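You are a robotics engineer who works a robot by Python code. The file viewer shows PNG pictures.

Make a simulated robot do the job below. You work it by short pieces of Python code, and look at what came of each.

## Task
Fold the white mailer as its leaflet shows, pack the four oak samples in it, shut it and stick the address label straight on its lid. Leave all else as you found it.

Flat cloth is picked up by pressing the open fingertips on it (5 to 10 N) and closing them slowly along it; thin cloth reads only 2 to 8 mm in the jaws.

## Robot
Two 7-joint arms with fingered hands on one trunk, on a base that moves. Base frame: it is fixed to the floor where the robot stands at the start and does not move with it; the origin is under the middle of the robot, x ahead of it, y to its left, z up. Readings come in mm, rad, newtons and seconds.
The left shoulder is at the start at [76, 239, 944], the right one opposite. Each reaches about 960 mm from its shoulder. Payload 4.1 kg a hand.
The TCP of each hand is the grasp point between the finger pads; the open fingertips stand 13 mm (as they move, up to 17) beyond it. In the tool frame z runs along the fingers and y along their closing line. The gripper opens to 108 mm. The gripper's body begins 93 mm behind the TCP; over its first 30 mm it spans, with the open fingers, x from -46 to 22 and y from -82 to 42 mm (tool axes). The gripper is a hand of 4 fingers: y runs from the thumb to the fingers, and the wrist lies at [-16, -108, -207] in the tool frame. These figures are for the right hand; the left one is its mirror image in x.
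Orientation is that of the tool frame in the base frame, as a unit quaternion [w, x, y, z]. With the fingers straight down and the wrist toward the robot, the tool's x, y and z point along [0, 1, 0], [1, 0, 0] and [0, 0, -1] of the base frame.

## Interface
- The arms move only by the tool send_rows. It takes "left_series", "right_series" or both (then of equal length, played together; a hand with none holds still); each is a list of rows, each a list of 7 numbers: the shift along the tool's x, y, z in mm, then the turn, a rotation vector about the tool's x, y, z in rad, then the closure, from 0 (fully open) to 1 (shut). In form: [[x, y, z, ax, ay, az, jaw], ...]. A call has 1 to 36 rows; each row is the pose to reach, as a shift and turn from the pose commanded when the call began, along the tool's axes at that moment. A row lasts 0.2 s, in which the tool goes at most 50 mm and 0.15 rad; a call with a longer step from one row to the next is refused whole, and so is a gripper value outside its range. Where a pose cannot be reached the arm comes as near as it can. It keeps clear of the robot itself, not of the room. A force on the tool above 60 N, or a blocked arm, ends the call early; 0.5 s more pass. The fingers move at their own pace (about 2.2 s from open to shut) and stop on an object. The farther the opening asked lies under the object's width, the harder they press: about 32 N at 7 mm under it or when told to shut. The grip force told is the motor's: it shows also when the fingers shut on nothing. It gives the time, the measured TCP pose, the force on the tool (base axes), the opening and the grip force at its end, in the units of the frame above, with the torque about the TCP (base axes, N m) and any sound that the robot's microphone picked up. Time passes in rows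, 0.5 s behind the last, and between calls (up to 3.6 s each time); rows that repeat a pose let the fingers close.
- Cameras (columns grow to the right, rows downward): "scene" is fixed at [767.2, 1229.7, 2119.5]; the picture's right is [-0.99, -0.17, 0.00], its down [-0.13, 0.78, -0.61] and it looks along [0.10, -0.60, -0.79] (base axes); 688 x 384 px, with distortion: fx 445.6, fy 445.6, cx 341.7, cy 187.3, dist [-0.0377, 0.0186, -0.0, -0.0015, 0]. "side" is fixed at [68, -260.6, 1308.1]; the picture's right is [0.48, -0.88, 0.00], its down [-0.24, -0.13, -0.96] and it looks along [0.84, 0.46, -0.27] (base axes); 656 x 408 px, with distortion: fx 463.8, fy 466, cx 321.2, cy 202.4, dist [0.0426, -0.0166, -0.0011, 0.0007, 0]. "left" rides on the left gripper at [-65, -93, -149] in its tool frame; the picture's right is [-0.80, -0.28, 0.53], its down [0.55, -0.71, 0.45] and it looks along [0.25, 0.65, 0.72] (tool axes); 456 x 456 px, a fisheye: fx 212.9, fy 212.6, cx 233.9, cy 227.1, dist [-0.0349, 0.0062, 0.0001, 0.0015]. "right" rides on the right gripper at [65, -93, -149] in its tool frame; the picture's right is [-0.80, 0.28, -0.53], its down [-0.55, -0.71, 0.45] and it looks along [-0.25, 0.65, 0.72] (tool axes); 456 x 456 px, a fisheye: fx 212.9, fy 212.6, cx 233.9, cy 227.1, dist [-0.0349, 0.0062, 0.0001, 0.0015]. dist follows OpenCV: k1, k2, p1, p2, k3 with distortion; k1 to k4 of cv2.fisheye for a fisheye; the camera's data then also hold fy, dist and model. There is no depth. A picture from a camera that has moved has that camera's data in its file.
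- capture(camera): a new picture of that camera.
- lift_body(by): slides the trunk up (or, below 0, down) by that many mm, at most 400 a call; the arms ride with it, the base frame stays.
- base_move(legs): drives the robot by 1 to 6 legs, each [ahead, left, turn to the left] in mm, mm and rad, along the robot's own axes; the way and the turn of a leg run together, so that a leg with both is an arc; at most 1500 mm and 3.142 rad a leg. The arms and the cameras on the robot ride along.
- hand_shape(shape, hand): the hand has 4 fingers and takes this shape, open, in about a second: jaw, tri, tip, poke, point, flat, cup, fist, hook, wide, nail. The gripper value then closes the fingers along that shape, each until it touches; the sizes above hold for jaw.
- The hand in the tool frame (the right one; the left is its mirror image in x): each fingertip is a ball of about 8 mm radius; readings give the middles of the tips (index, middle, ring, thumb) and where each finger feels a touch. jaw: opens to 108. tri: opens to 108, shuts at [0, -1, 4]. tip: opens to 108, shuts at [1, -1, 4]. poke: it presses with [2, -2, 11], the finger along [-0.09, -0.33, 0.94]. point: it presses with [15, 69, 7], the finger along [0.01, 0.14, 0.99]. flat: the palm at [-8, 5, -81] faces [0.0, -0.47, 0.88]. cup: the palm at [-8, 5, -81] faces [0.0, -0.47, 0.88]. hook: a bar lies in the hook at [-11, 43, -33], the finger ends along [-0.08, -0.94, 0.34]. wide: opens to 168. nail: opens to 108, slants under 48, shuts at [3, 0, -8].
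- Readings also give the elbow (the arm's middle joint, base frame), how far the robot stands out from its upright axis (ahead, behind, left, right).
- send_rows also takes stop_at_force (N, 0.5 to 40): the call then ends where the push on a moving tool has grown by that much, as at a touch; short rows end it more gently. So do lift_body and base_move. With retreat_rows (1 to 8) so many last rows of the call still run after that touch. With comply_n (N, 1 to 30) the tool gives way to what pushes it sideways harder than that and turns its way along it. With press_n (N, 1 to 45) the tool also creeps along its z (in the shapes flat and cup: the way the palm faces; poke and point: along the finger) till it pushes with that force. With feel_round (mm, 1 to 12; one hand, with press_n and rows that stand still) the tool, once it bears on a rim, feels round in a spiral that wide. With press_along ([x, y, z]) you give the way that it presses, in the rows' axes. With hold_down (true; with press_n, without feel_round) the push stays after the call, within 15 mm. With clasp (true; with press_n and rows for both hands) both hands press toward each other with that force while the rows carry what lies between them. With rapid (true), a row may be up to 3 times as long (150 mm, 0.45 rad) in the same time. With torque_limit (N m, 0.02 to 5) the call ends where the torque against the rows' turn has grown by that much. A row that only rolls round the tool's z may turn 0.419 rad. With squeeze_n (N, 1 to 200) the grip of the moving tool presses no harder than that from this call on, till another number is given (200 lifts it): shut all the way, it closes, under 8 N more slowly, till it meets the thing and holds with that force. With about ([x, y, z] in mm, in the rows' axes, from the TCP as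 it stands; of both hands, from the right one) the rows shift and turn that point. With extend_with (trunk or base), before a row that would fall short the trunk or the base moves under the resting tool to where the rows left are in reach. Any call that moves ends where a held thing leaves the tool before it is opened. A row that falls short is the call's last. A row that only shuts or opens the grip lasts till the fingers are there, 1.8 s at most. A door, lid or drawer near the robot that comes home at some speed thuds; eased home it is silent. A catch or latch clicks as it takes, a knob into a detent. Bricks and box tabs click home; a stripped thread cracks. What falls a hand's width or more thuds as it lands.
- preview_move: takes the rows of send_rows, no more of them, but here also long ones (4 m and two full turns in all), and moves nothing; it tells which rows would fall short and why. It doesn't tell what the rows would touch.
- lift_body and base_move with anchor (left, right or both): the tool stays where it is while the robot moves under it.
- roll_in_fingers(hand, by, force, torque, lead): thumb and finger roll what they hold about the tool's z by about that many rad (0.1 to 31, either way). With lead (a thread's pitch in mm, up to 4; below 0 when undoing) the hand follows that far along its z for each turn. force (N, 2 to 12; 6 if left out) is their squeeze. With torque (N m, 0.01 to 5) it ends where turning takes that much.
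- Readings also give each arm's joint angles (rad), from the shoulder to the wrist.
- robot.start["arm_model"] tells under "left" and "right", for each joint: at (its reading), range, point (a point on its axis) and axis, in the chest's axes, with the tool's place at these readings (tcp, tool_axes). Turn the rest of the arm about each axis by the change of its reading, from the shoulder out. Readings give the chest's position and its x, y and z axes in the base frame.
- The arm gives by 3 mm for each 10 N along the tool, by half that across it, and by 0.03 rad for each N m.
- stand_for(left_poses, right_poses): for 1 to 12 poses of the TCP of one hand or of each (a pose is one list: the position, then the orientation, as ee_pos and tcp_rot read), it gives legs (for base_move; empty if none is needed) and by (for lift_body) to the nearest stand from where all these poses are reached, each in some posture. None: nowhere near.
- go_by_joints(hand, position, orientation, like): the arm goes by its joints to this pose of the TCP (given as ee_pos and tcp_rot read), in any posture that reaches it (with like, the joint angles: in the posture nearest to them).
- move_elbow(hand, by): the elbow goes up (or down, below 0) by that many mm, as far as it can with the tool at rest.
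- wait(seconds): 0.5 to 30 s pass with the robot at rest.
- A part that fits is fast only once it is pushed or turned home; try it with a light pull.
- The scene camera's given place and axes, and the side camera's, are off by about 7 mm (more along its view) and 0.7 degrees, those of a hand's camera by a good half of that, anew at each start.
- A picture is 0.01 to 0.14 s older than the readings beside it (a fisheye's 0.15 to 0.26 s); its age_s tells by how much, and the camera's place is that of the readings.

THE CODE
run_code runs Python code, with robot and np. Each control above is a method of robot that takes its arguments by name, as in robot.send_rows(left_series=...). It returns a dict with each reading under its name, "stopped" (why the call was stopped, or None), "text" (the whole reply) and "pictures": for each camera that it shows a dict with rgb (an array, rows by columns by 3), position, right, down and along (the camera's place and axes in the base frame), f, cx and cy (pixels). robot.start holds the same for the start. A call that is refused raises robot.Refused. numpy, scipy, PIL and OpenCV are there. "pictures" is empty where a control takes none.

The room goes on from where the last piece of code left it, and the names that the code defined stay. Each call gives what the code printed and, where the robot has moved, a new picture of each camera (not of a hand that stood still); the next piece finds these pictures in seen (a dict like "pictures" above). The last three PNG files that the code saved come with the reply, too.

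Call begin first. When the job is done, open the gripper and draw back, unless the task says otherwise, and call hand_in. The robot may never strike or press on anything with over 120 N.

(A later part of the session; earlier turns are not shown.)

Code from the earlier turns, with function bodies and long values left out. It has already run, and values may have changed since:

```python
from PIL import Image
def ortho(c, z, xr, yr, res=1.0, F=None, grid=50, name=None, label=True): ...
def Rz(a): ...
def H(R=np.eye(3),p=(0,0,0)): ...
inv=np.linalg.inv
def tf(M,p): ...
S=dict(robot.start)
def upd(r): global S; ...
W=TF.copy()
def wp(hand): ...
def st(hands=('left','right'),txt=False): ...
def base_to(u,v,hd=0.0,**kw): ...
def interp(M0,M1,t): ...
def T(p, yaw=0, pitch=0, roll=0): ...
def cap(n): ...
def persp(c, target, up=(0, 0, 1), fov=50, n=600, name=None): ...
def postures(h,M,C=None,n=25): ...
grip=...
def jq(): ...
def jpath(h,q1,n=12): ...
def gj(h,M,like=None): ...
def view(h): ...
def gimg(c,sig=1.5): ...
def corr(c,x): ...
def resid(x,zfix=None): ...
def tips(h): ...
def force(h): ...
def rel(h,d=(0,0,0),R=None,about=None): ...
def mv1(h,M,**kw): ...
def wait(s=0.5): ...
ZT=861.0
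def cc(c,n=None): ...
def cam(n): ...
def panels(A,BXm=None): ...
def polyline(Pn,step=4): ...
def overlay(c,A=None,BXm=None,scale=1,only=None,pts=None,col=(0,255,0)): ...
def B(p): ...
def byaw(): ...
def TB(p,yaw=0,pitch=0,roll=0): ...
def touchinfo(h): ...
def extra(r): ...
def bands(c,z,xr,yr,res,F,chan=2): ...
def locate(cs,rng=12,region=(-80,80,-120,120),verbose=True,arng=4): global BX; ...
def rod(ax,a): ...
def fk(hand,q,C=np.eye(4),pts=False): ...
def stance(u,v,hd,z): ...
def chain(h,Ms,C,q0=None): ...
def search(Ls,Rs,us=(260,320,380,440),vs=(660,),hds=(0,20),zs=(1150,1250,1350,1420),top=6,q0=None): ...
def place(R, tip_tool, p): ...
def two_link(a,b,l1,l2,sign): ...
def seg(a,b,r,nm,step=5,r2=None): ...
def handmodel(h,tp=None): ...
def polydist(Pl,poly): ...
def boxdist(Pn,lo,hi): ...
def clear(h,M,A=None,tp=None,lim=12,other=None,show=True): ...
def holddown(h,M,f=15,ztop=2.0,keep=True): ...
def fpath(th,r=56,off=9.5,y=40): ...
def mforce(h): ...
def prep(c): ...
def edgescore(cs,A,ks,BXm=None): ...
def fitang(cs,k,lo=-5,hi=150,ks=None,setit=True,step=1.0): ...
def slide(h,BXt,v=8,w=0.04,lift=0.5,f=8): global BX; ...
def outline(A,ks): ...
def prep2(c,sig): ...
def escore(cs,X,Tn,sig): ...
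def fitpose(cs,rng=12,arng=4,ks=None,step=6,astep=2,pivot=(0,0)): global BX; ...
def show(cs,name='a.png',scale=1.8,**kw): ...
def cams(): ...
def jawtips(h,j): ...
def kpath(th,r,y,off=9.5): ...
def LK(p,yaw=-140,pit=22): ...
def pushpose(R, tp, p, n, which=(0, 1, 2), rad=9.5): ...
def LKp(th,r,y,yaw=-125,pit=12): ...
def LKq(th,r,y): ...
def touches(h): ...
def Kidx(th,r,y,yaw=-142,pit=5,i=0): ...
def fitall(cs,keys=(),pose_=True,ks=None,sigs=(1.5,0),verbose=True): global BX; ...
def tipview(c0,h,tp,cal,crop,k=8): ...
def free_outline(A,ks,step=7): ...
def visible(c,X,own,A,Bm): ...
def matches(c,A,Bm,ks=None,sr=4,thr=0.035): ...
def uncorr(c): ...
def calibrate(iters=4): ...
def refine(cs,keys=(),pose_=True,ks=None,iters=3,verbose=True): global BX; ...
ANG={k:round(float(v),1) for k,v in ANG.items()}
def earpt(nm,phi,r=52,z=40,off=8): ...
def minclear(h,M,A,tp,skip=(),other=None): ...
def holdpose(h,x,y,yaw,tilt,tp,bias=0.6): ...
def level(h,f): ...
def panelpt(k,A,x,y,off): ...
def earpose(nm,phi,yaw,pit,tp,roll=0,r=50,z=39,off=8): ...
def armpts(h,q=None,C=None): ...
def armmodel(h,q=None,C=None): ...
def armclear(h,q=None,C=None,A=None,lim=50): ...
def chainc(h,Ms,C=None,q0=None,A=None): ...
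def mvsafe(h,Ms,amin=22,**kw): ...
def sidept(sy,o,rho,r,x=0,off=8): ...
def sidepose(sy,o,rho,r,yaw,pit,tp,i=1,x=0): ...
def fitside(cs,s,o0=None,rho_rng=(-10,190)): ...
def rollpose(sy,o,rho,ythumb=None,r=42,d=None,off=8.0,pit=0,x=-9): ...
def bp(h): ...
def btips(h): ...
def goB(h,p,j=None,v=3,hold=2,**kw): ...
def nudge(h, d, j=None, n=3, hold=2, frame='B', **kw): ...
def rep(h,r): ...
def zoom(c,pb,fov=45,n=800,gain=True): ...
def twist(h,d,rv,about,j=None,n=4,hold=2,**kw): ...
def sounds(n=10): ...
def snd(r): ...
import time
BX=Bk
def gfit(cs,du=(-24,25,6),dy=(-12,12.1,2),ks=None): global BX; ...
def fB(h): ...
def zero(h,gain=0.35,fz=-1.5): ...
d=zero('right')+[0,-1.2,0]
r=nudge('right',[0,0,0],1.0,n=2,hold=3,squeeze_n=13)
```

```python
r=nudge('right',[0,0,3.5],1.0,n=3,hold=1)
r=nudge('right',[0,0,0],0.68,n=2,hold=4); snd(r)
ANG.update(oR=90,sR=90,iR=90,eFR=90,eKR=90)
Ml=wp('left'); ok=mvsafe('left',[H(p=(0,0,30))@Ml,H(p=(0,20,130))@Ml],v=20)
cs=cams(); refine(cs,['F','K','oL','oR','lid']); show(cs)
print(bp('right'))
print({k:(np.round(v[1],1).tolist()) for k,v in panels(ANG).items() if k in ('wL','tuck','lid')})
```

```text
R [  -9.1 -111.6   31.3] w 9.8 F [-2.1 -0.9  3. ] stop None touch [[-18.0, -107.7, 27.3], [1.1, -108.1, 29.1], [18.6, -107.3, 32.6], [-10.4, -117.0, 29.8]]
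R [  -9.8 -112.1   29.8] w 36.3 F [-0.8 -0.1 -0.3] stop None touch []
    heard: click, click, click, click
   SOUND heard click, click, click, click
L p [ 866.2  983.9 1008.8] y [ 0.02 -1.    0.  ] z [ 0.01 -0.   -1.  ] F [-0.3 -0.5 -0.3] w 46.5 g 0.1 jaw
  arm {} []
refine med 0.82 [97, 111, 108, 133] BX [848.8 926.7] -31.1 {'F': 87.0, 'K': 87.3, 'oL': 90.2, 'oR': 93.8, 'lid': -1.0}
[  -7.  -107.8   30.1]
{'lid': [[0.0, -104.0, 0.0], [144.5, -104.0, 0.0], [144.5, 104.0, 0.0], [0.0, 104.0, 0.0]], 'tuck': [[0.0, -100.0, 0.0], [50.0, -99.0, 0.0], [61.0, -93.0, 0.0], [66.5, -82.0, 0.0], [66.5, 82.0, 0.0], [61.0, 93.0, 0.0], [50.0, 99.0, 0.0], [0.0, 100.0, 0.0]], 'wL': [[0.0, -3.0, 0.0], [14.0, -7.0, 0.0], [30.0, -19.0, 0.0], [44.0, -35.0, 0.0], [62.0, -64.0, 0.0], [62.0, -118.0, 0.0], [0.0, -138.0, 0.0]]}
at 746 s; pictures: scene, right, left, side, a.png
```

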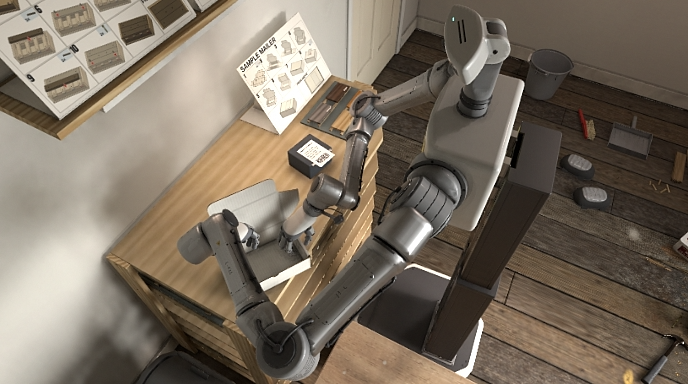

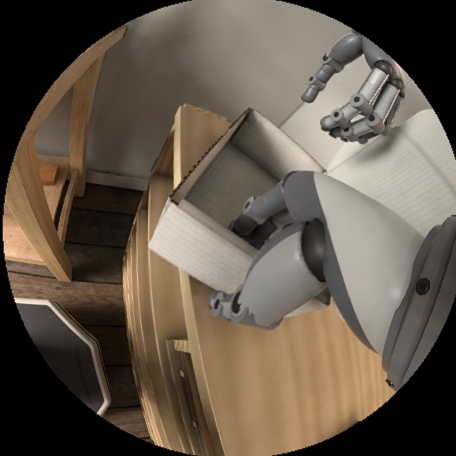

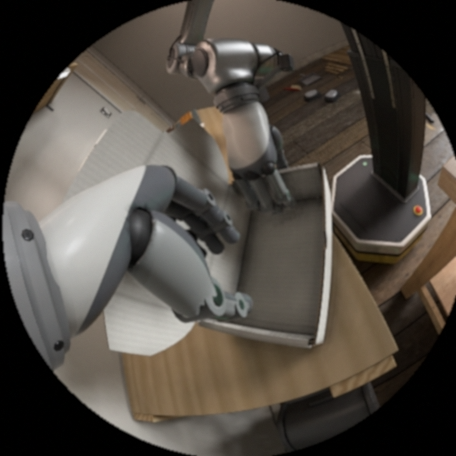

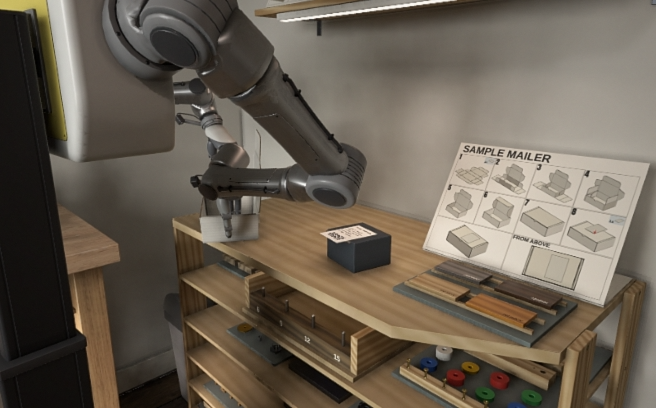

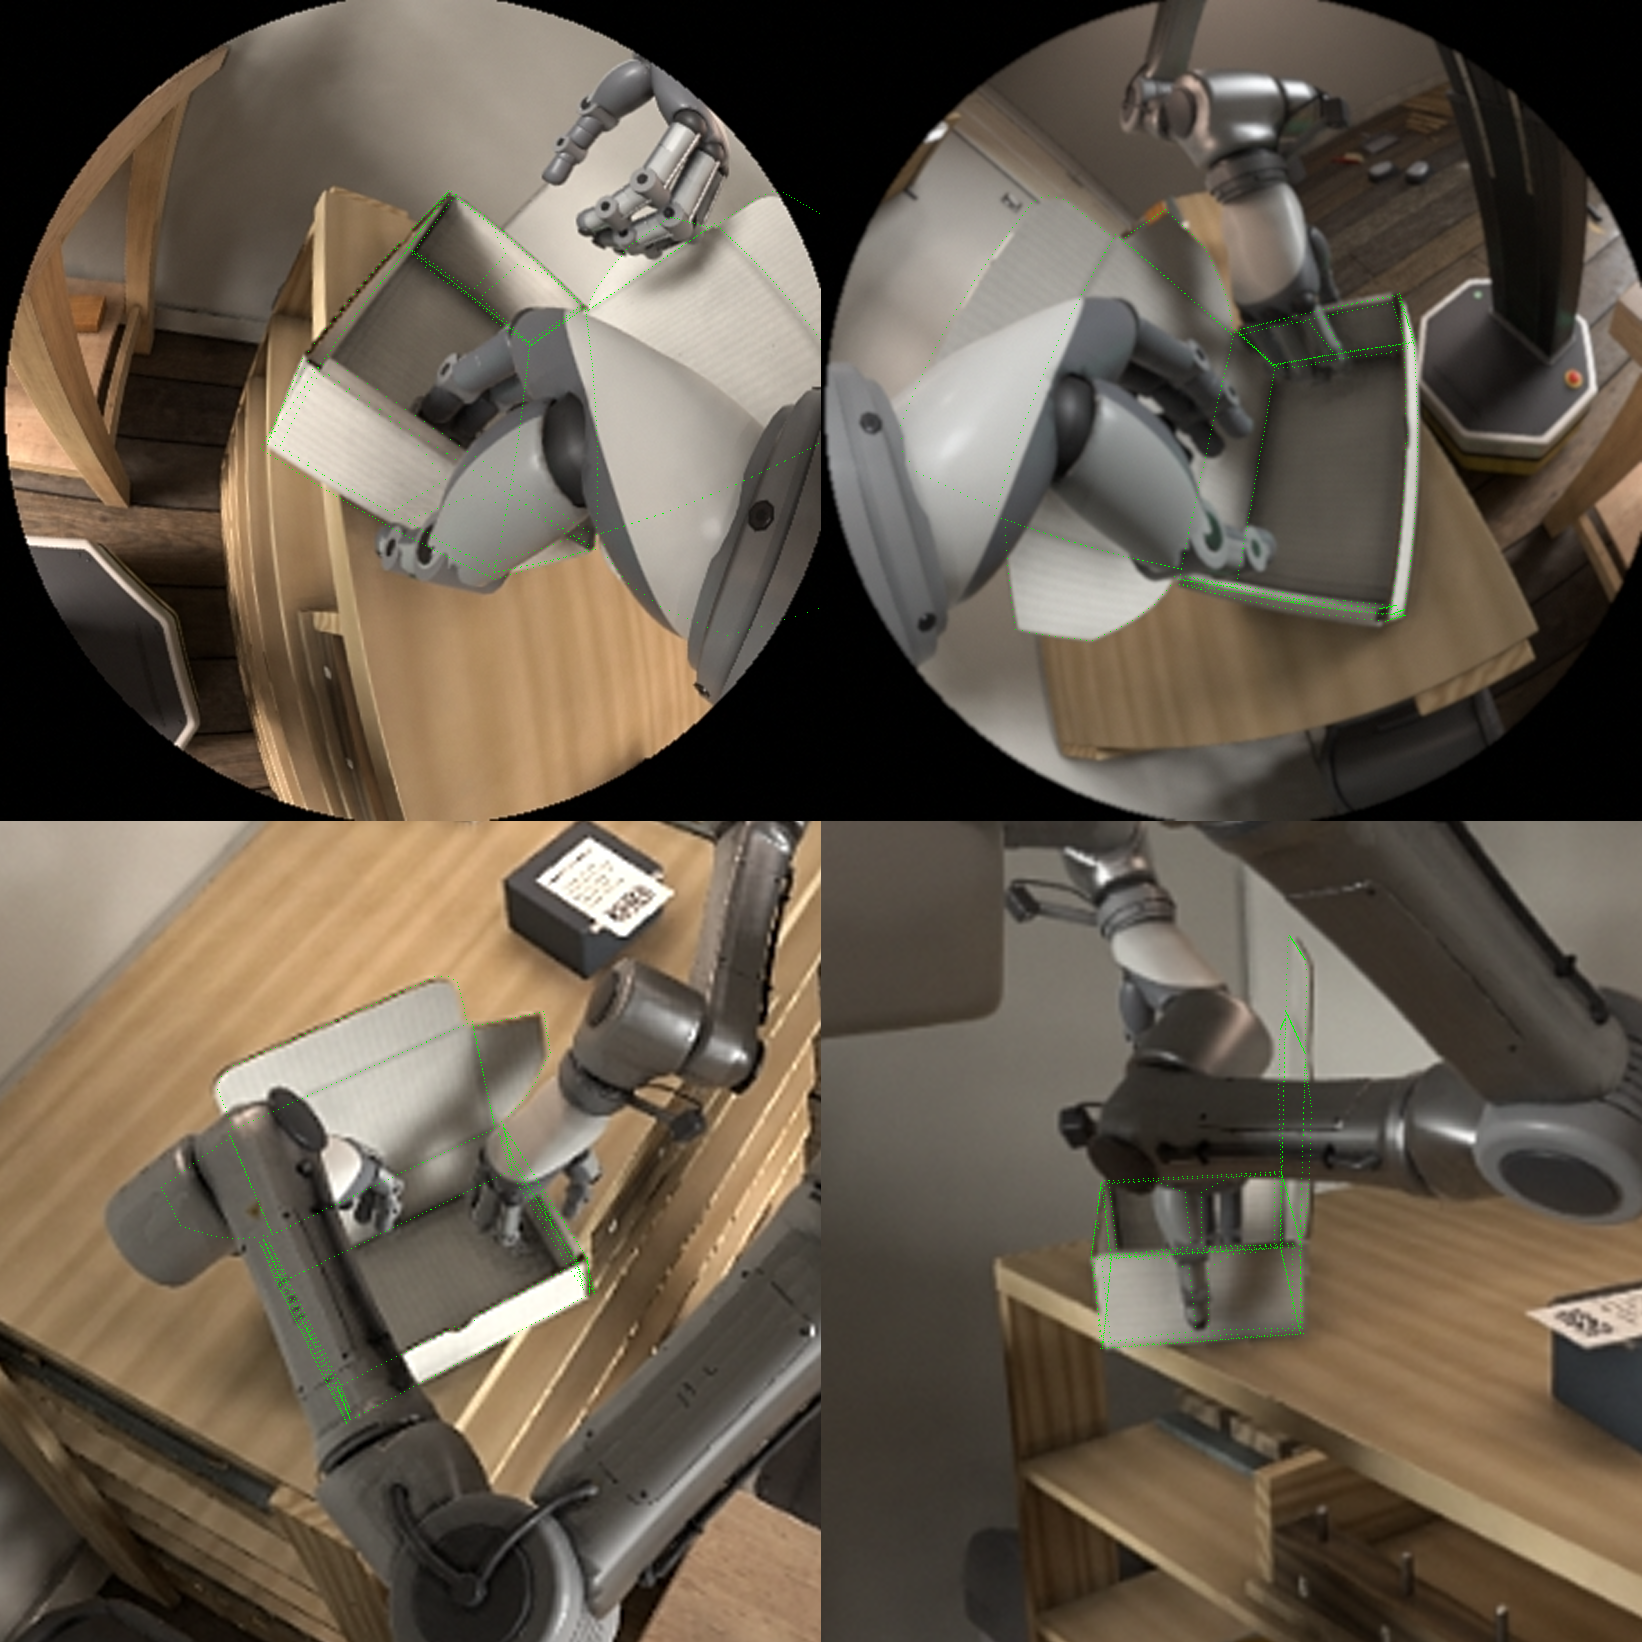

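```python
ANG.update(oL=90,oR=90,F=87,K=87.3,lid=-0.5)
BX=H(Rz(np.radians(-31.3)),[851,927.5,ZT])
ok=mvsafe('left',[T([800,1040,1030],-80),T([760,1080,1040],-70)],v=25)
r=goB('right',[-9,-112,38],0.7,v=4)
r=grip('right',1.0,3,squeeze_n=13); rep('right',r)
BXt=H(Rz(np.radians(3)),[885,835,ZT]); G=inv(BX)@wp('right')
for t in (0.5,1):
    Bk=BX.copy(); BX=interp(Bk,BXt,t); chainc('right',[BX@G]); BX=Bk
```

```text
L p [ 758.1 1077.6 1038.1] y [ 0.34 -0.94 -0.  ] z [-0.01  0.   -1.  ] F [-0.8  0.4 -0.2] w 46.5 g 0.0 jaw
  arm {} []
[  -9.2 -111.5   37.1] w 30.9 F [ 0.4  0.3 -0.4] stop None 
  tips [[-18.5, -88.4, 32.4], [0.8, -88.1, 32.8], [18.6, -87.7, 37.3], [-6.9, -136.8, 33.5]] 
  touch []
R [ -10.3 -113.    37.4] w 6.3 F [0.5 0.4 0.6] stop None touch [[-17.6, -109.1, 32.8], [-1.4, -110.1, 33.6], [17.6, -111.4, 37.3], [-10.4, -119.9, 34.8]]
[ 0.78  0.39 -1.37  1.86  0.57 -0.93  0.41] 0.65 0.0 [ 757.  328. 1118.] {'wristbox-wR': 44}
[ 0.9   0.52 -1.35  1.78  1.08 -0.79 -0.16] 0.73 0.0 [ 790.  295. 1171.] {'wristbox-wR': 45}
at 753 s; pictures: scene, right, left, side
```

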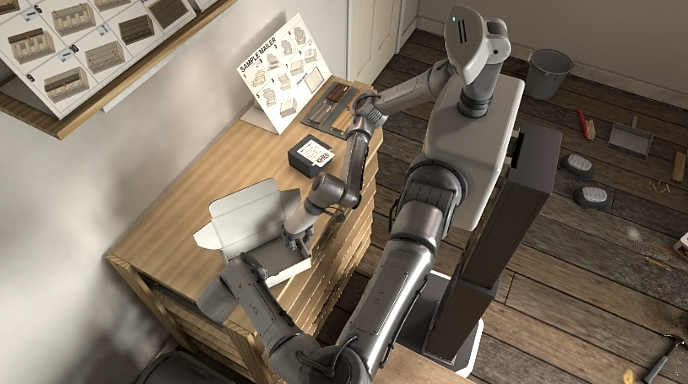

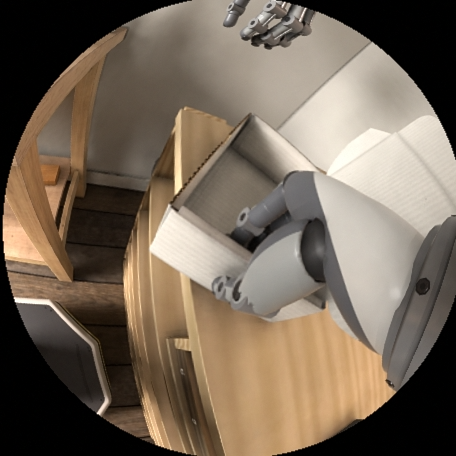

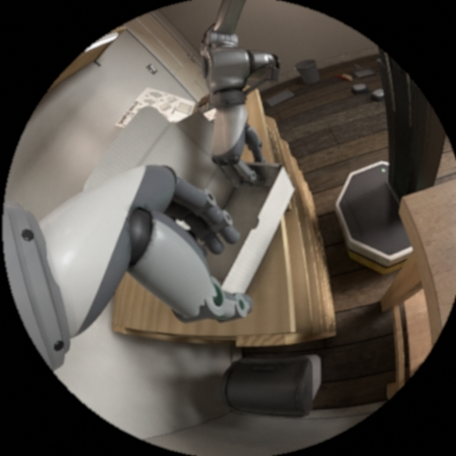

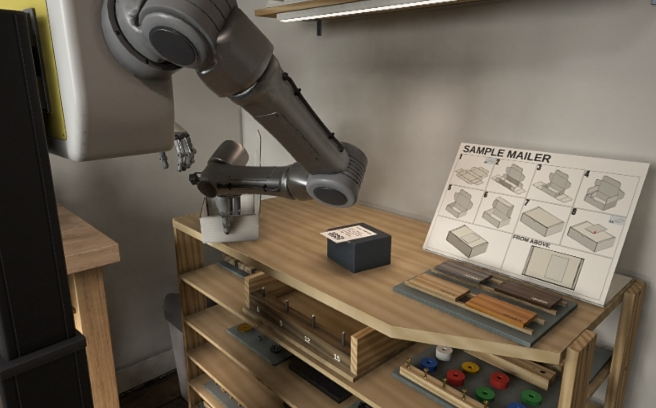

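```python
slide('right',H(Rz(np.radians(6)),[885,835,ZT]),v=6,w=0.03,lift=0.3,f=8)
r=nudge('right',[0,0,0],0.65,n=2,hold=4); snd(r)
Mr=wp('right'); ok=mvsafe('right',[H(p=(0,0,70))@Mr,H(p=(-30,-30,90))@Mr],v=20); jq()
cs=cams(); gfit(cs,du=(-18,19,6),dy=(-12,4.1,2)); refine(cs,['F','K','lid']); show(cs)
```

```text
R p [887.2 722.3 898.4] y [-0.1   1.    0.01] z [-0.    0.01 -1.  ] F [0.1 0.6 0.3] w 6.3 g 12.6 jaw
   right_touch : [[8.4, 3.0, 4.2], [-8.5, 1.7, 4.3], [-27.5, 1.3, 0.0], [0.1, -7.7, 3.1]]
BX [886.357 835.819] 5.622958487828673
R [ -10.4 -113.2   37.5] w 37.5 F [-0.1  0.2 -0.4] stop None touch []
R p [856.6 691.3 988.2] y [-0.1   1.    0.01] z [ 0.    0.01 -1.  ] F [-0.4  0.4 -0.1] w 37.5 g 0.0 jaw
  arm {} []
left [-0.06  1.62 -0.23  2.13  2.01 -0.87 -1.02] elbow [ 420. 1249. 1378.]
right [ 1.43  0.71 -1.87  2.06  1.03 -0.38  0.29] elbow [ 849.  283. 1362.]
chest [ 380.  622. 1365.]
[[1.26, 6.0, -6.0, -2.0], [1.24, 6.0, -6.0, -4.0], [1.23, 6.0, 0.0, -2.0], [1.22, 0.0, -6.0, -4.0]]
refine med 0.46 [115, 108, 191, 116] BX [888.4 831.8] 2.38 {'F': 88.1, 'K': 83.2, 'lid': 3.9}
at 764 s; pictures: scene, right, side, a.png
```

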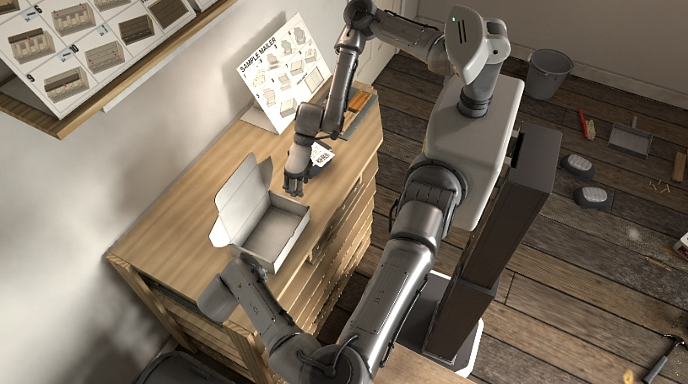

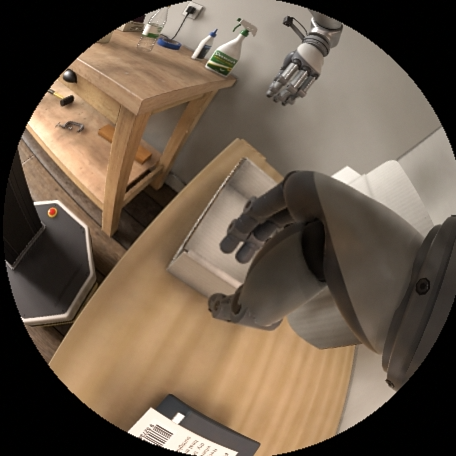

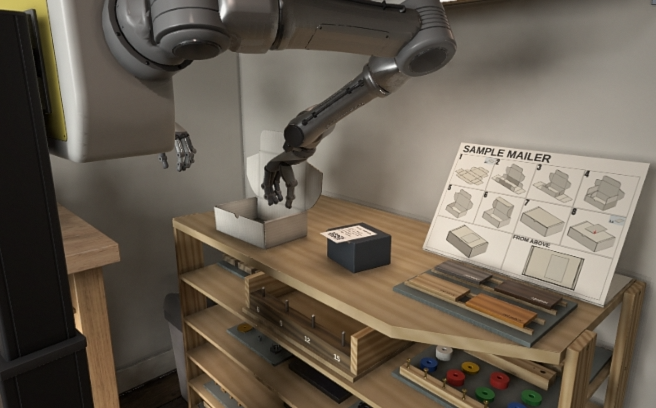

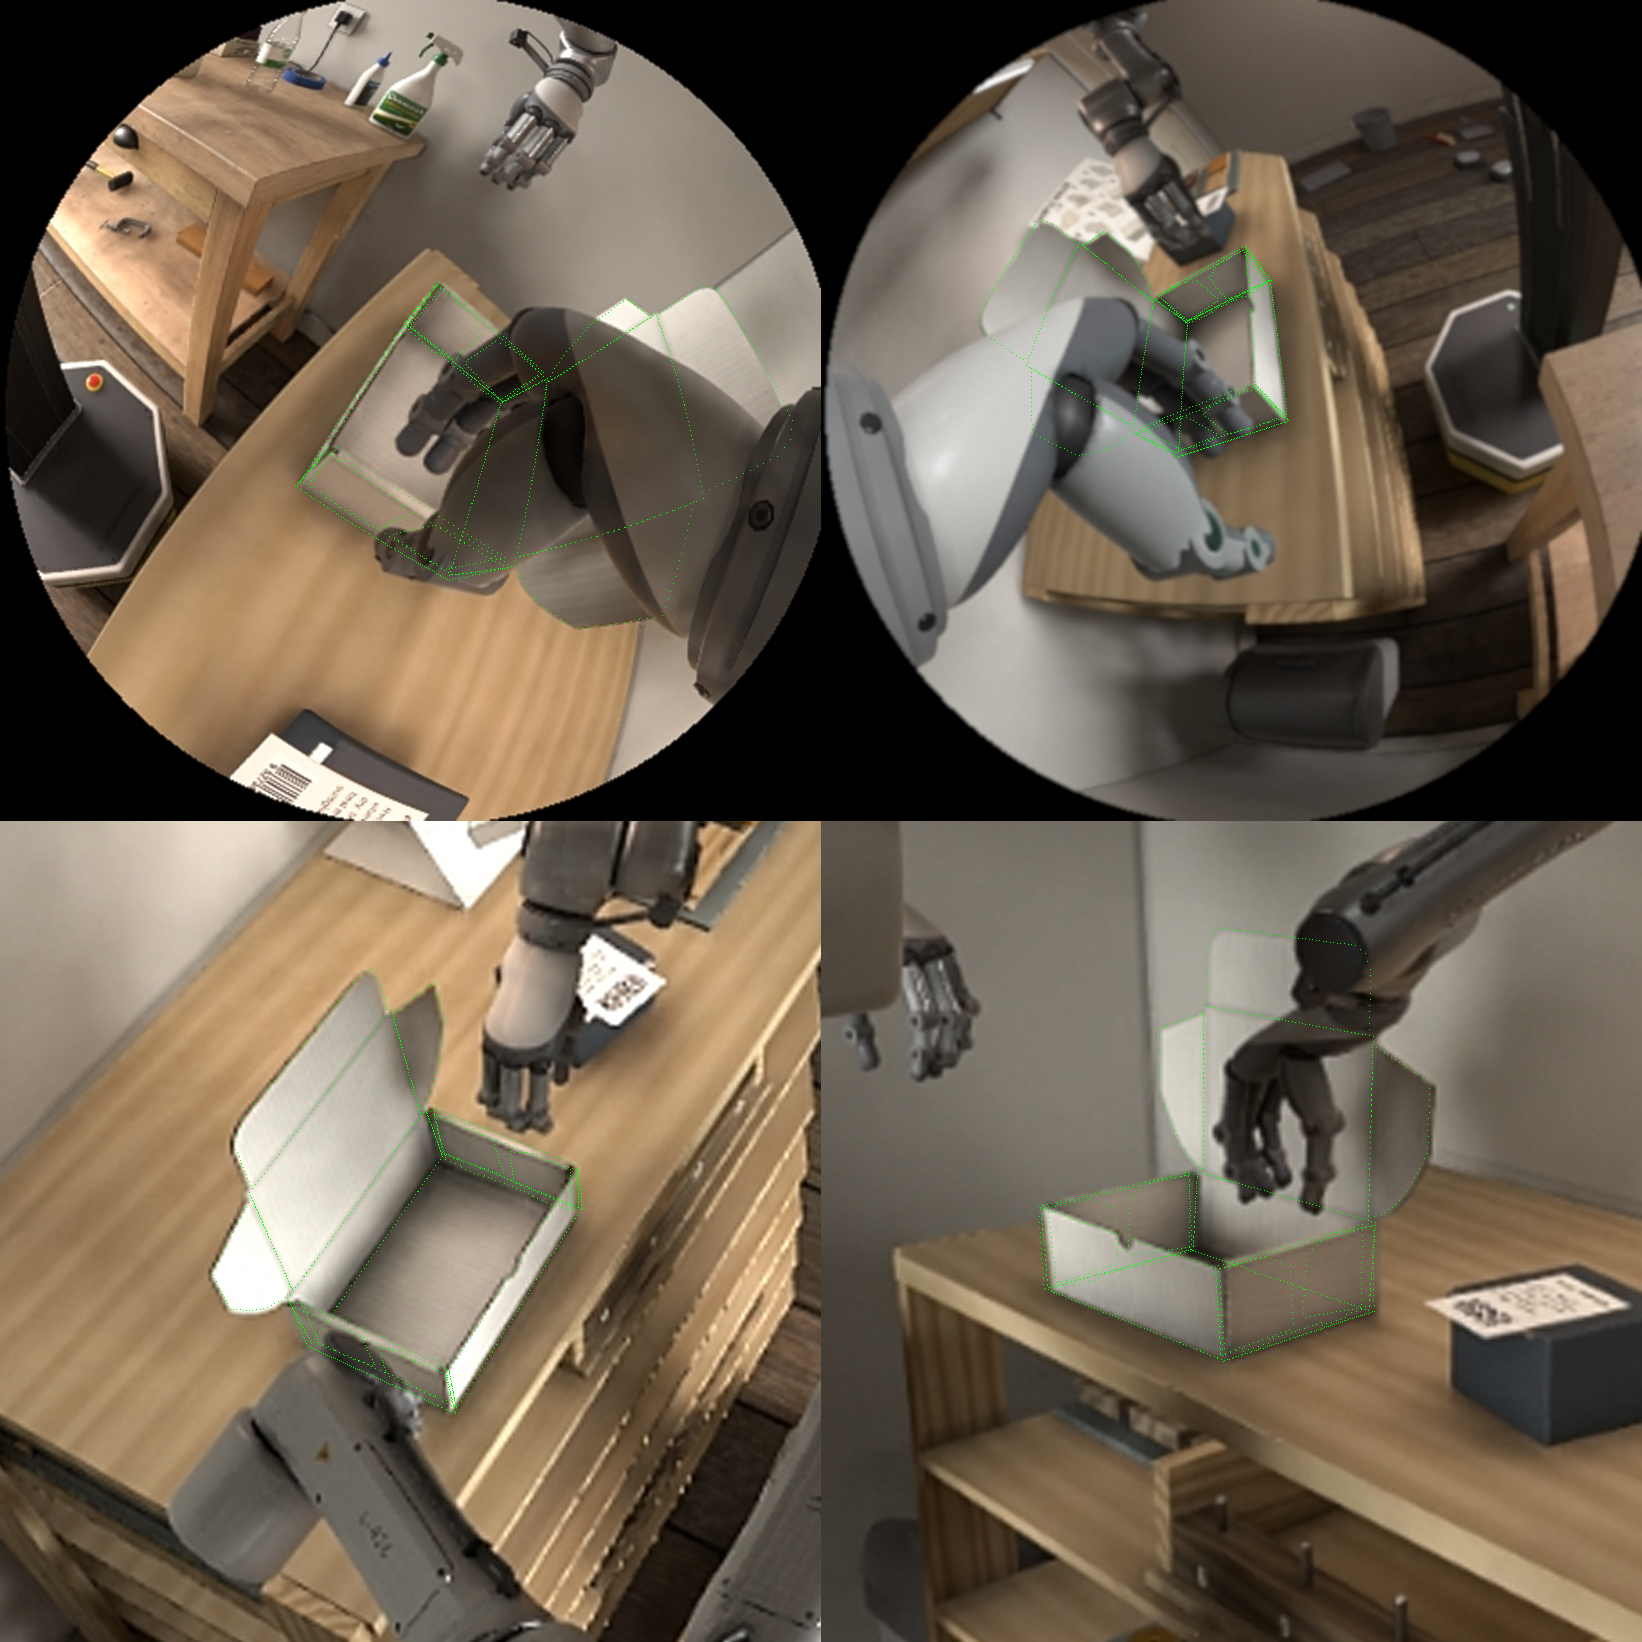

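```python
c_side,c_scene=cs[3],cs[2]
a=ortho(c_side,882,(850,1130),(40,380),0.4,F=W,grid=20)
b=ortho(c_scene,882,(850,1130),(40,380),0.4,F=W,grid=20)
Image.fromarray(np.hstack([a,b])).save('a.png')
v=persp(c_side,[970,205,875],fov=28,n=1000); Image.fromarray(v['rgb']).save('b.png')
```

```text
at 764 s; pictures: a.png, b.png
```

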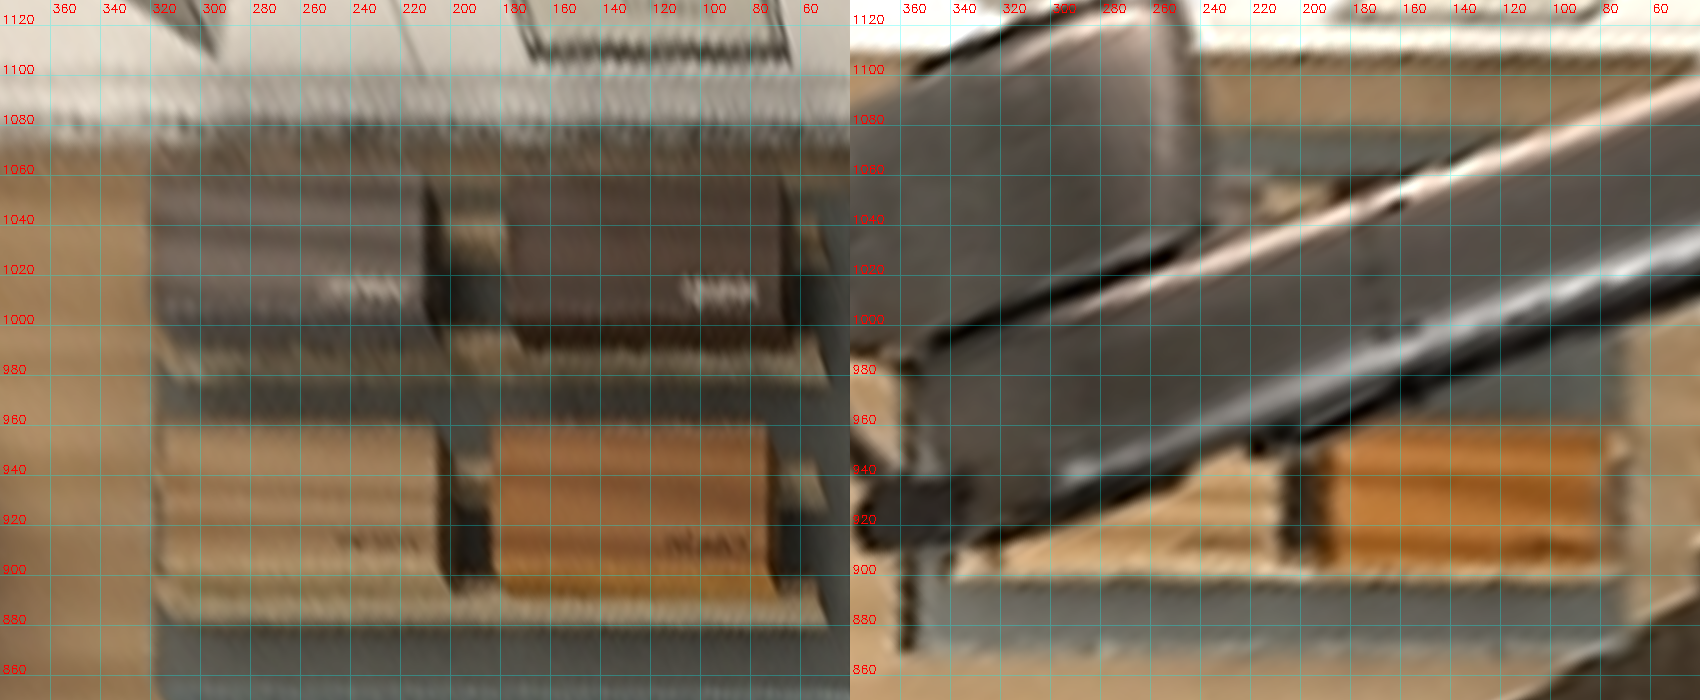

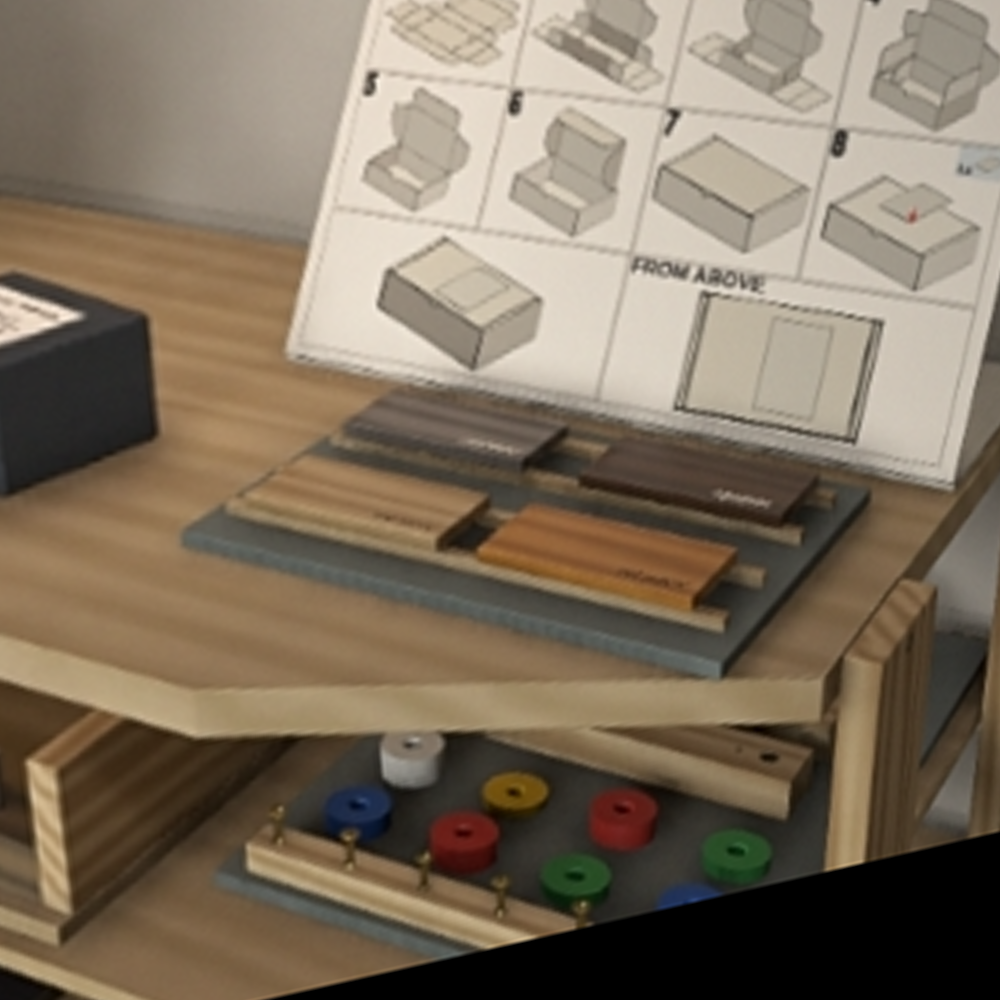

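```python
SM={'nat':(931,262),'hon':(931,132),'smo':(1031,268),'dar':(1031,126)}
t0=time.time()
for fam,q0 in (('flip',np.array(S['right_joint angles'])),):
  for yb in (0,90):
    Rs_=[T([860,600,1010],45),T([931,262,1000],0),T([931,262,880],0),T([931,132,880],0),T([1031,126,880],0),T([1031,126,1000],0),T([880,550,1020],yb/2),TB([0,0,140],yb),TB([0,0,12],yb)]
    print('yb',yb); search([],Rs_,us=(380,440),vs=(480,560,620),hds=(0,),zs=(1200,1280,1363),top=4)
print(time.time()-t0)
C=stance(420,540,0,1280)
postures('right',T([931,262,880],0),C); postures('right',TB([0,0,12],0),C);
```

```text
yb 0
(380, 560, 0, 1363, array([0.18]), array([1137.]))
(380, 620, 0, 1363, array([0.17]), array([1105.]))
(380, 560, 0, 1280, array([0.12]), array([1139.]))
(440, 560, 0, 1363, array([0.11]), array([1110.]))
yb 90
(380, 560, 0, 1363, array([0.25]), array([1160.]))
(380, 620, 0, 1363, array([0.19]), array([1147.]))
(380, 560, 0, 1280, array([0.14]), array([1131.]))
(380, 480, 0, 1280, array([0.12]), array([1116.]))
7.339341402053833
right [ 0.7   1.25 -1.04  2.12 -2.55  1.08 -1.91] margin 0.31 elbow [ 678.  -33. 1202.]
right [ 0.05  0.55 -0.38  2.25  0.18 -1.49  0.63] margin 0.26 elbow [544. 111. 949.]
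right [ 0.37  1.12 -0.98  2.28  0.24 -1.21  1.32] margin 0.24 elbow [ 620.  -25. 1114.]
right [ 1.28 -0.2  -1.66  1.42  0.6  -1.55  2.  ] margin 0.2 elbow [ 822.  478. 1143.]
right [ 1.69 -0.27 -1.76  1.1  -2.08  1.21 -1.24] margin 0.14 elbow [ 821.  537. 1264.]
right [ 0.79 -0.33 -1.29  1.29  0.01 -1.67  1.49] margin 0.07 elbow [ 723.  483. 1024.]
at 764 s; pictures: none, as the robot has not moved
```

```python
yb=90
Rs_=[T([860,600,1010],60),T([931,262,990],0),T([931,262,880],0),T([931,132,880],0),T([1031,126,880],0),T([1031,126,990],0),T([900,400,1010],25),T([870,600,1020],60),TB([0,0,130],yb),TB([0,0,12],yb)]
res=search([],Rs_,us=(320,380),vs=(500,570,630),hds=(0,-15),zs=(1300,1363,1430),top=6)
_,u,v,hd,z,*_=res[0]; chainc('right',Rs_,stance(u,v,hd,z))
```

```text
(320, 630, 0, 1430, array([0.38]), array([1201.]))
(320, 630, 0, 1363, array([0.35]), array([1166.]))
(320, 570, 0, 1363, array([0.32]), array([1159.]))
(380, 630, 0, 1430, array([0.31]), array([1183.]))
(380, 570, 0, 1430, array([0.31]), array([1178.]))
(380, 630, -15, 1300, array([0.27]), array([1132.]))
[ 0.83  0.75 -1.3   2.01  0.7  -0.86  0.48] 0.5 0.0 [ 679.  189. 1253.] {}
[ 0.44  1.11 -0.93  1.87  0.44 -0.89  1.09] 0.64 0.0 [ 541.   70. 1271.] {}
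[ 0.35  0.91 -0.93  1.59  0.29 -0.73  1.05] 0.92 0.0 [ 532.  112. 1201.] {}
[ 0.37  1.06 -0.96  1.42  0.55 -0.46  0.87] 1.09 0.0 [ 525.   76. 1248.] {}
[ 0.63  0.88 -1.04  1.03  0.94 -0.44  0.47] 0.99 0.0 [ 618.  135. 1241.] {}
[ 0.64  1.08 -0.95  1.35  0.92 -0.64  0.58] 1.16 0.0 [ 596.   86. 1297.] {}
[ 0.53  1.02 -1.02  2.04  0.51 -0.92  0.81] 0.47 0.0 [ 575.   95. 1257.] {}
[ 0.8   0.73 -1.21  2.    0.74 -0.92  0.41] 0.51 0.0 [ 676.  193. 1243.] {}
[ 1.09  0.15 -1.29  1.33  1.28 -0.85 -0.34] 0.56 0.0 [ 750.  426. 1258.] {'wristbox-tuck': 28}
[ 0.96 -0.02 -1.29  0.95  1.35 -0.74 -0.67] 0.38 0.0 [ 708.  477. 1210.] {'wristbox-lid': 4, 'wristbox-tuck': 6, 'wristbox-wR': 2}
at 764 s; pictures: none, as the robot has not moved
```

```python
for yb in (0,):
  for C in (stance(340,640,0,1400),stance(380,650,10,1380),stance(420,650,0,1400)):
    Rs_=[T([860,600,1010],60),T([931,262,990],0),T([931,132,880],0),T([1031,126,880],0),T([1031,126,990],0),T([900,400,1010],10),T([870,620,1010],10),TB([-10,0,120],yb),TB([-10,0,12],yb)]
    chainc('right',Rs_,C); print()
clear('right',TB([-10,0,12],0),None,jawtips('right',0.33),lim=30); clear('right',TB([0,0,12],0),None,jawtips('right',0.33),lim=30)
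```

```text
[ 0.86  0.82 -1.31  2.13  0.69 -0.9   0.55] 0.38 0.0 [ 699.  180. 1245.] {}
[ 0.45  1.22 -0.96  1.98  0.46 -0.89  1.15] 0.53 0.0 [ 550.   59. 1279.] {}
[ 0.33  1.17 -0.96  1.54  0.53 -0.47  0.93] 0.97 0.0 [ 526.   64. 1248.] {}
[ 0.59  1.   -1.03  1.2   0.88 -0.47  0.58] 1.17 0.0 [ 613.  112. 1233.] {}
[ 0.63  1.18 -0.96  1.47  0.94 -0.65  0.63] 1.04 0.0 [ 596.   74. 1294.] {}
[ 0.51  1.04 -1.    2.18  0.38 -1.14  1.13] 0.34 0.0 [ 587.   98. 1232.] {}
[ 0.83  0.59 -1.36  2.12  0.26 -1.52  1.48] 0.4 0.0 [ 711.  251. 1193.] {}
[ 1.07  0.05 -1.52  1.56  0.39 -1.55  1.76] 0.45 0.0 [ 753.  472. 1209.] {}
[ 0.78 -0.07 -1.44  1.24  0.1  -1.36  1.6 ] 0.34 0.0 [ 677.  489. 1125.] {}

[ 0.78  1.11 -1.39  2.38  0.47 -0.87  0.83] 0.13 0.0 [ 765.  167. 1273.] {}
[ 0.1   1.58 -0.87  2.16  0.25 -0.72  1.53] 0.36 0.0 [ 596.   55. 1363.] {}
[-0.11  1.4  -0.75  1.68  0.2  -0.32  1.37] 0.84 0.0 [ 560.   57. 1294.] {}
[ 0.28  1.33 -1.    1.46  0.61 -0.32  1.04] 1.06 0.0 [ 640.   84. 1277.] {}
[ 0.31  1.56 -0.94  1.7   0.8  -0.42  0.98] 0.81 0.0 [ 627.   64. 1363.] {}
[ 0.22  1.35 -0.89  2.4   0.27 -1.08  1.35] 0.12 0.0 [ 629.   78. 1284.] {}
[ 0.68  0.78 -1.31  2.38  0.19 -1.68  1.57] 0.13 0.0 [ 772.  249. 1171.] {}
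[ 1.1   0.27 -1.58  1.88  0.45 -1.71  2.01] 0.3 0.0 [ 851.  481. 1216.] {}
[ 0.6   0.1  -1.3   1.55 -0.05 -1.58  1.58] 0.43 0.0 [ 718.  478. 1067.] {}

[ 0.78  0.89 -1.4   2.34  0.48 -0.96  0.71] 0.17 0.0 [ 751.  165. 1238.] {}
[ 0.27  1.37 -0.95  2.16  0.3  -0.85  1.31] 0.35 0.0 [ 574.   44. 1311.] {}
[ 0.12  1.28 -0.9   1.7   0.3  -0.41  1.14] 0.82 0.0 [ 544.   52. 1271.] {}
[ 0.41  1.16 -1.02  1.46  0.63 -0.43  0.86] 1.05 0.0 [ 626.   79. 1253.] {}
[ 0.45  1.36 -0.95  1.72  0.78 -0.57  0.84] 0.8 0.0 [ 611.   50. 1326.] {}
[ 0.35  1.14 -1.01  2.37  0.24 -1.17  1.21] 0.14 0.0 [ 613.   81. 1239.] {}
[ 0.56  0.52 -1.27  2.29  0.05 -1.72  1.33] 0.22 0.0 [ 716.  266. 1116.] {}
[ 0.8  -0.   -1.43  1.72  0.13 -1.77  1.64] 0.23 0.0 [ 770.  477. 1132.] {}
[ 0.53 -0.07 -1.37  1.42 -0.16 -1.5   1.5 ] 0.33 0.0 [ 685.  485. 1072.] {}

r {'ring-base': 1.8, 'thumb-base': -0.9, 'idx-base': -3.1, 'mid-base': -2.1, 'thumb-F': 2.2, 'ring-K': 28.7, 'mid-K': 23.5, 'mid-lid': 29.6, 'ring-table': 3.9, 'thumb-table': 1.2, 'idx-table': -1.0, 'mid-table': 0.0}
r {'ring-base': 1.8, 'thumb-base': -0.9, 'idx-base': -3.1, 'mid-base': -2.1, 'thumb-F': 12.2, 'ring-K': 18.8, 'idx-K': 20.6, 'mid-K': 13.6, 'ring-lid': 23.7, 'idx-lid': 27.4, 'mid-lid': 20.7, 'ring-table': 3.9, 'thumb-table': 1.2, 'idx-table': -1.0, 'mid-table': 0.0}
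at 764 s; pictures: none, as the robot has not moved
```

```python
r=upd(robot.lift_body(by=35)); base_to(340,640,0.0); st(); jq()
way=[T([850,600,1020],55),T([890,420,1020],20),(T([900,250,1000],0),0.2)]
chainc('right',way[:2]+[way[2][0]])
ok=mvsafe('right',way,v=30); jq()
```

```text
base uv [341.2 642.1] 0.001 None
L p [ 753.2 1076.  1072.9] y [ 0.27 -0.96 -0.  ] z [-0.  0. -1.] F [ 0.   0.2 -1. ] w 46.5 g 0.1 jaw
R p [ 825.4  684.3 1023.4] y [-0.03  1.    0.01] z [ 0.    0.01 -1.  ] F [-0.1 -0.1 -0.2] w 37.5 g 0.2 jaw
left [-0.06  1.62 -0.24  2.13  2.02 -0.87 -1.02] elbow [ 429. 1267. 1409.]
right [ 1.44  0.7  -1.88  2.05  1.02 -0.37  0.3 ] elbow [ 793.  277. 1401.]
chest [ 342.  648. 1402.]
[ 0.85  0.85 -1.32  2.18  0.61 -0.94  0.68] 0.33 0.0 [ 689.  180. 1250.] {}
[ 0.6   1.12 -1.11  2.19  0.45 -1.    1.05] 0.32 0.0 [ 595.   95. 1270.] {}
[ 0.39  1.31 -0.95  2.04  0.44 -0.84  1.2 ] 0.47 0.0 [ 522.   52. 1306.] {}
R p [898.6 251.8 997.7] y [ 1.  0. -0.] z [-0. -0. -1.] F [ 0.3  0.2 -0.5] w 83.3 g 0.1 jaw
  arm {} []
left [-0.06  1.62 -0.24  2.12  2.02 -0.87 -1.03] elbow [ 431. 1267. 1411.]
right [ 0.65  1.42 -1.33  2.06  0.34 -0.74  1.44] elbow [ 549.   47. 1360.]
chest [ 342.  645. 1400.]
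at 773 s; pictures: scene, right, left, side
```

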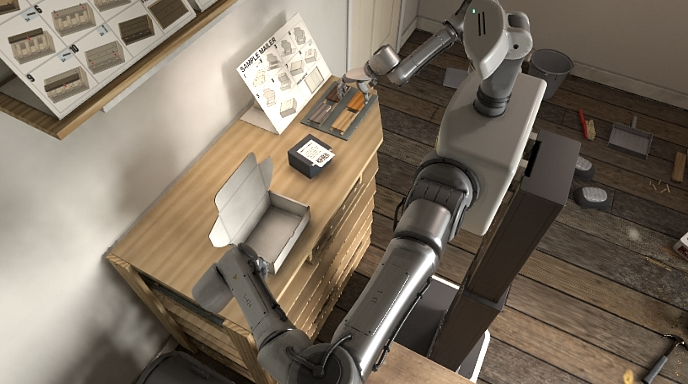

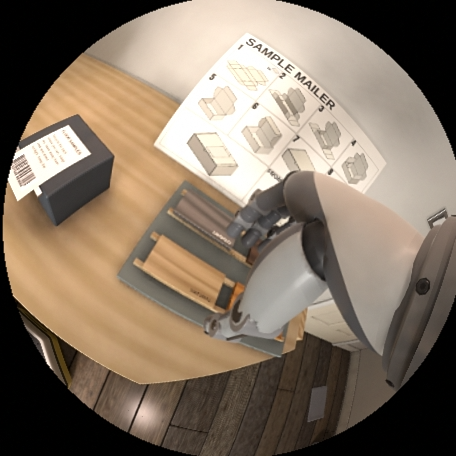

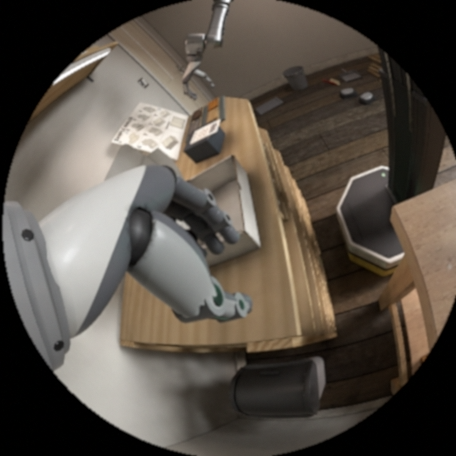

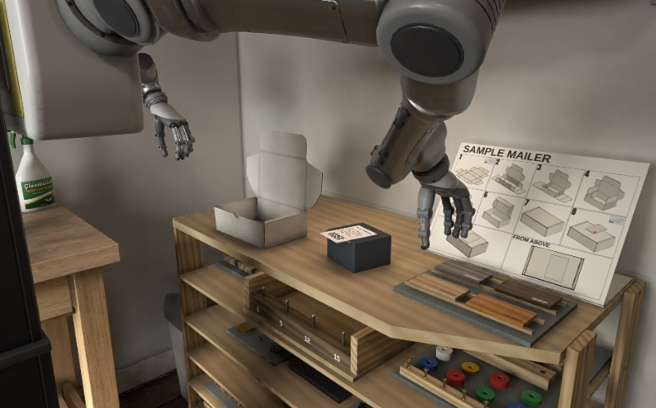

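```python
V=[cam('right')]
mvsafe('right',[T([1000,170,950],0)],v=30); wait(0.5); V.append(cam('right'))
mvsafe('right',[T([980,30,950],0)],v=30); wait(0.5); V.append(cam('right'))
ims=[ortho(c,880,(860,1110),(50,350),0.5,F=W,grid=20) for c in V]
Image.fromarray(np.hstack(ims)).save('a.png')
Image.fromarray(np.hstack([persp(V[1],[980,250,875],fov=70,n=800)['rgb'],persp(V[2],[980,170,875],fov=70,n=800)['rgb']])).save('b.png')
print([tf(inv(W),c['position']).round(0) for c in V])
```

```text
R p [1000.7  168.7  951.6] y [ 1. -0. -0.] z [-0.  0. -1.] F [-0.4  0.2  0.4] w 87.6 g 0.0 jaw
  arm {} []
R p [977.2  30.7 949.8] y [ 1.   -0.01 -0.  ] z [-0. -0. -1.] F [-0.2  0.5 -0.6] w 87.6 g 0.2 jaw
  arm {} []
[array([ 813.,  311., 1142.]), array([ 917.,  229., 1094.]), array([ 895.,   92., 1093.])]
at 778 s; pictures: scene, right, side, a.png, b.png
```

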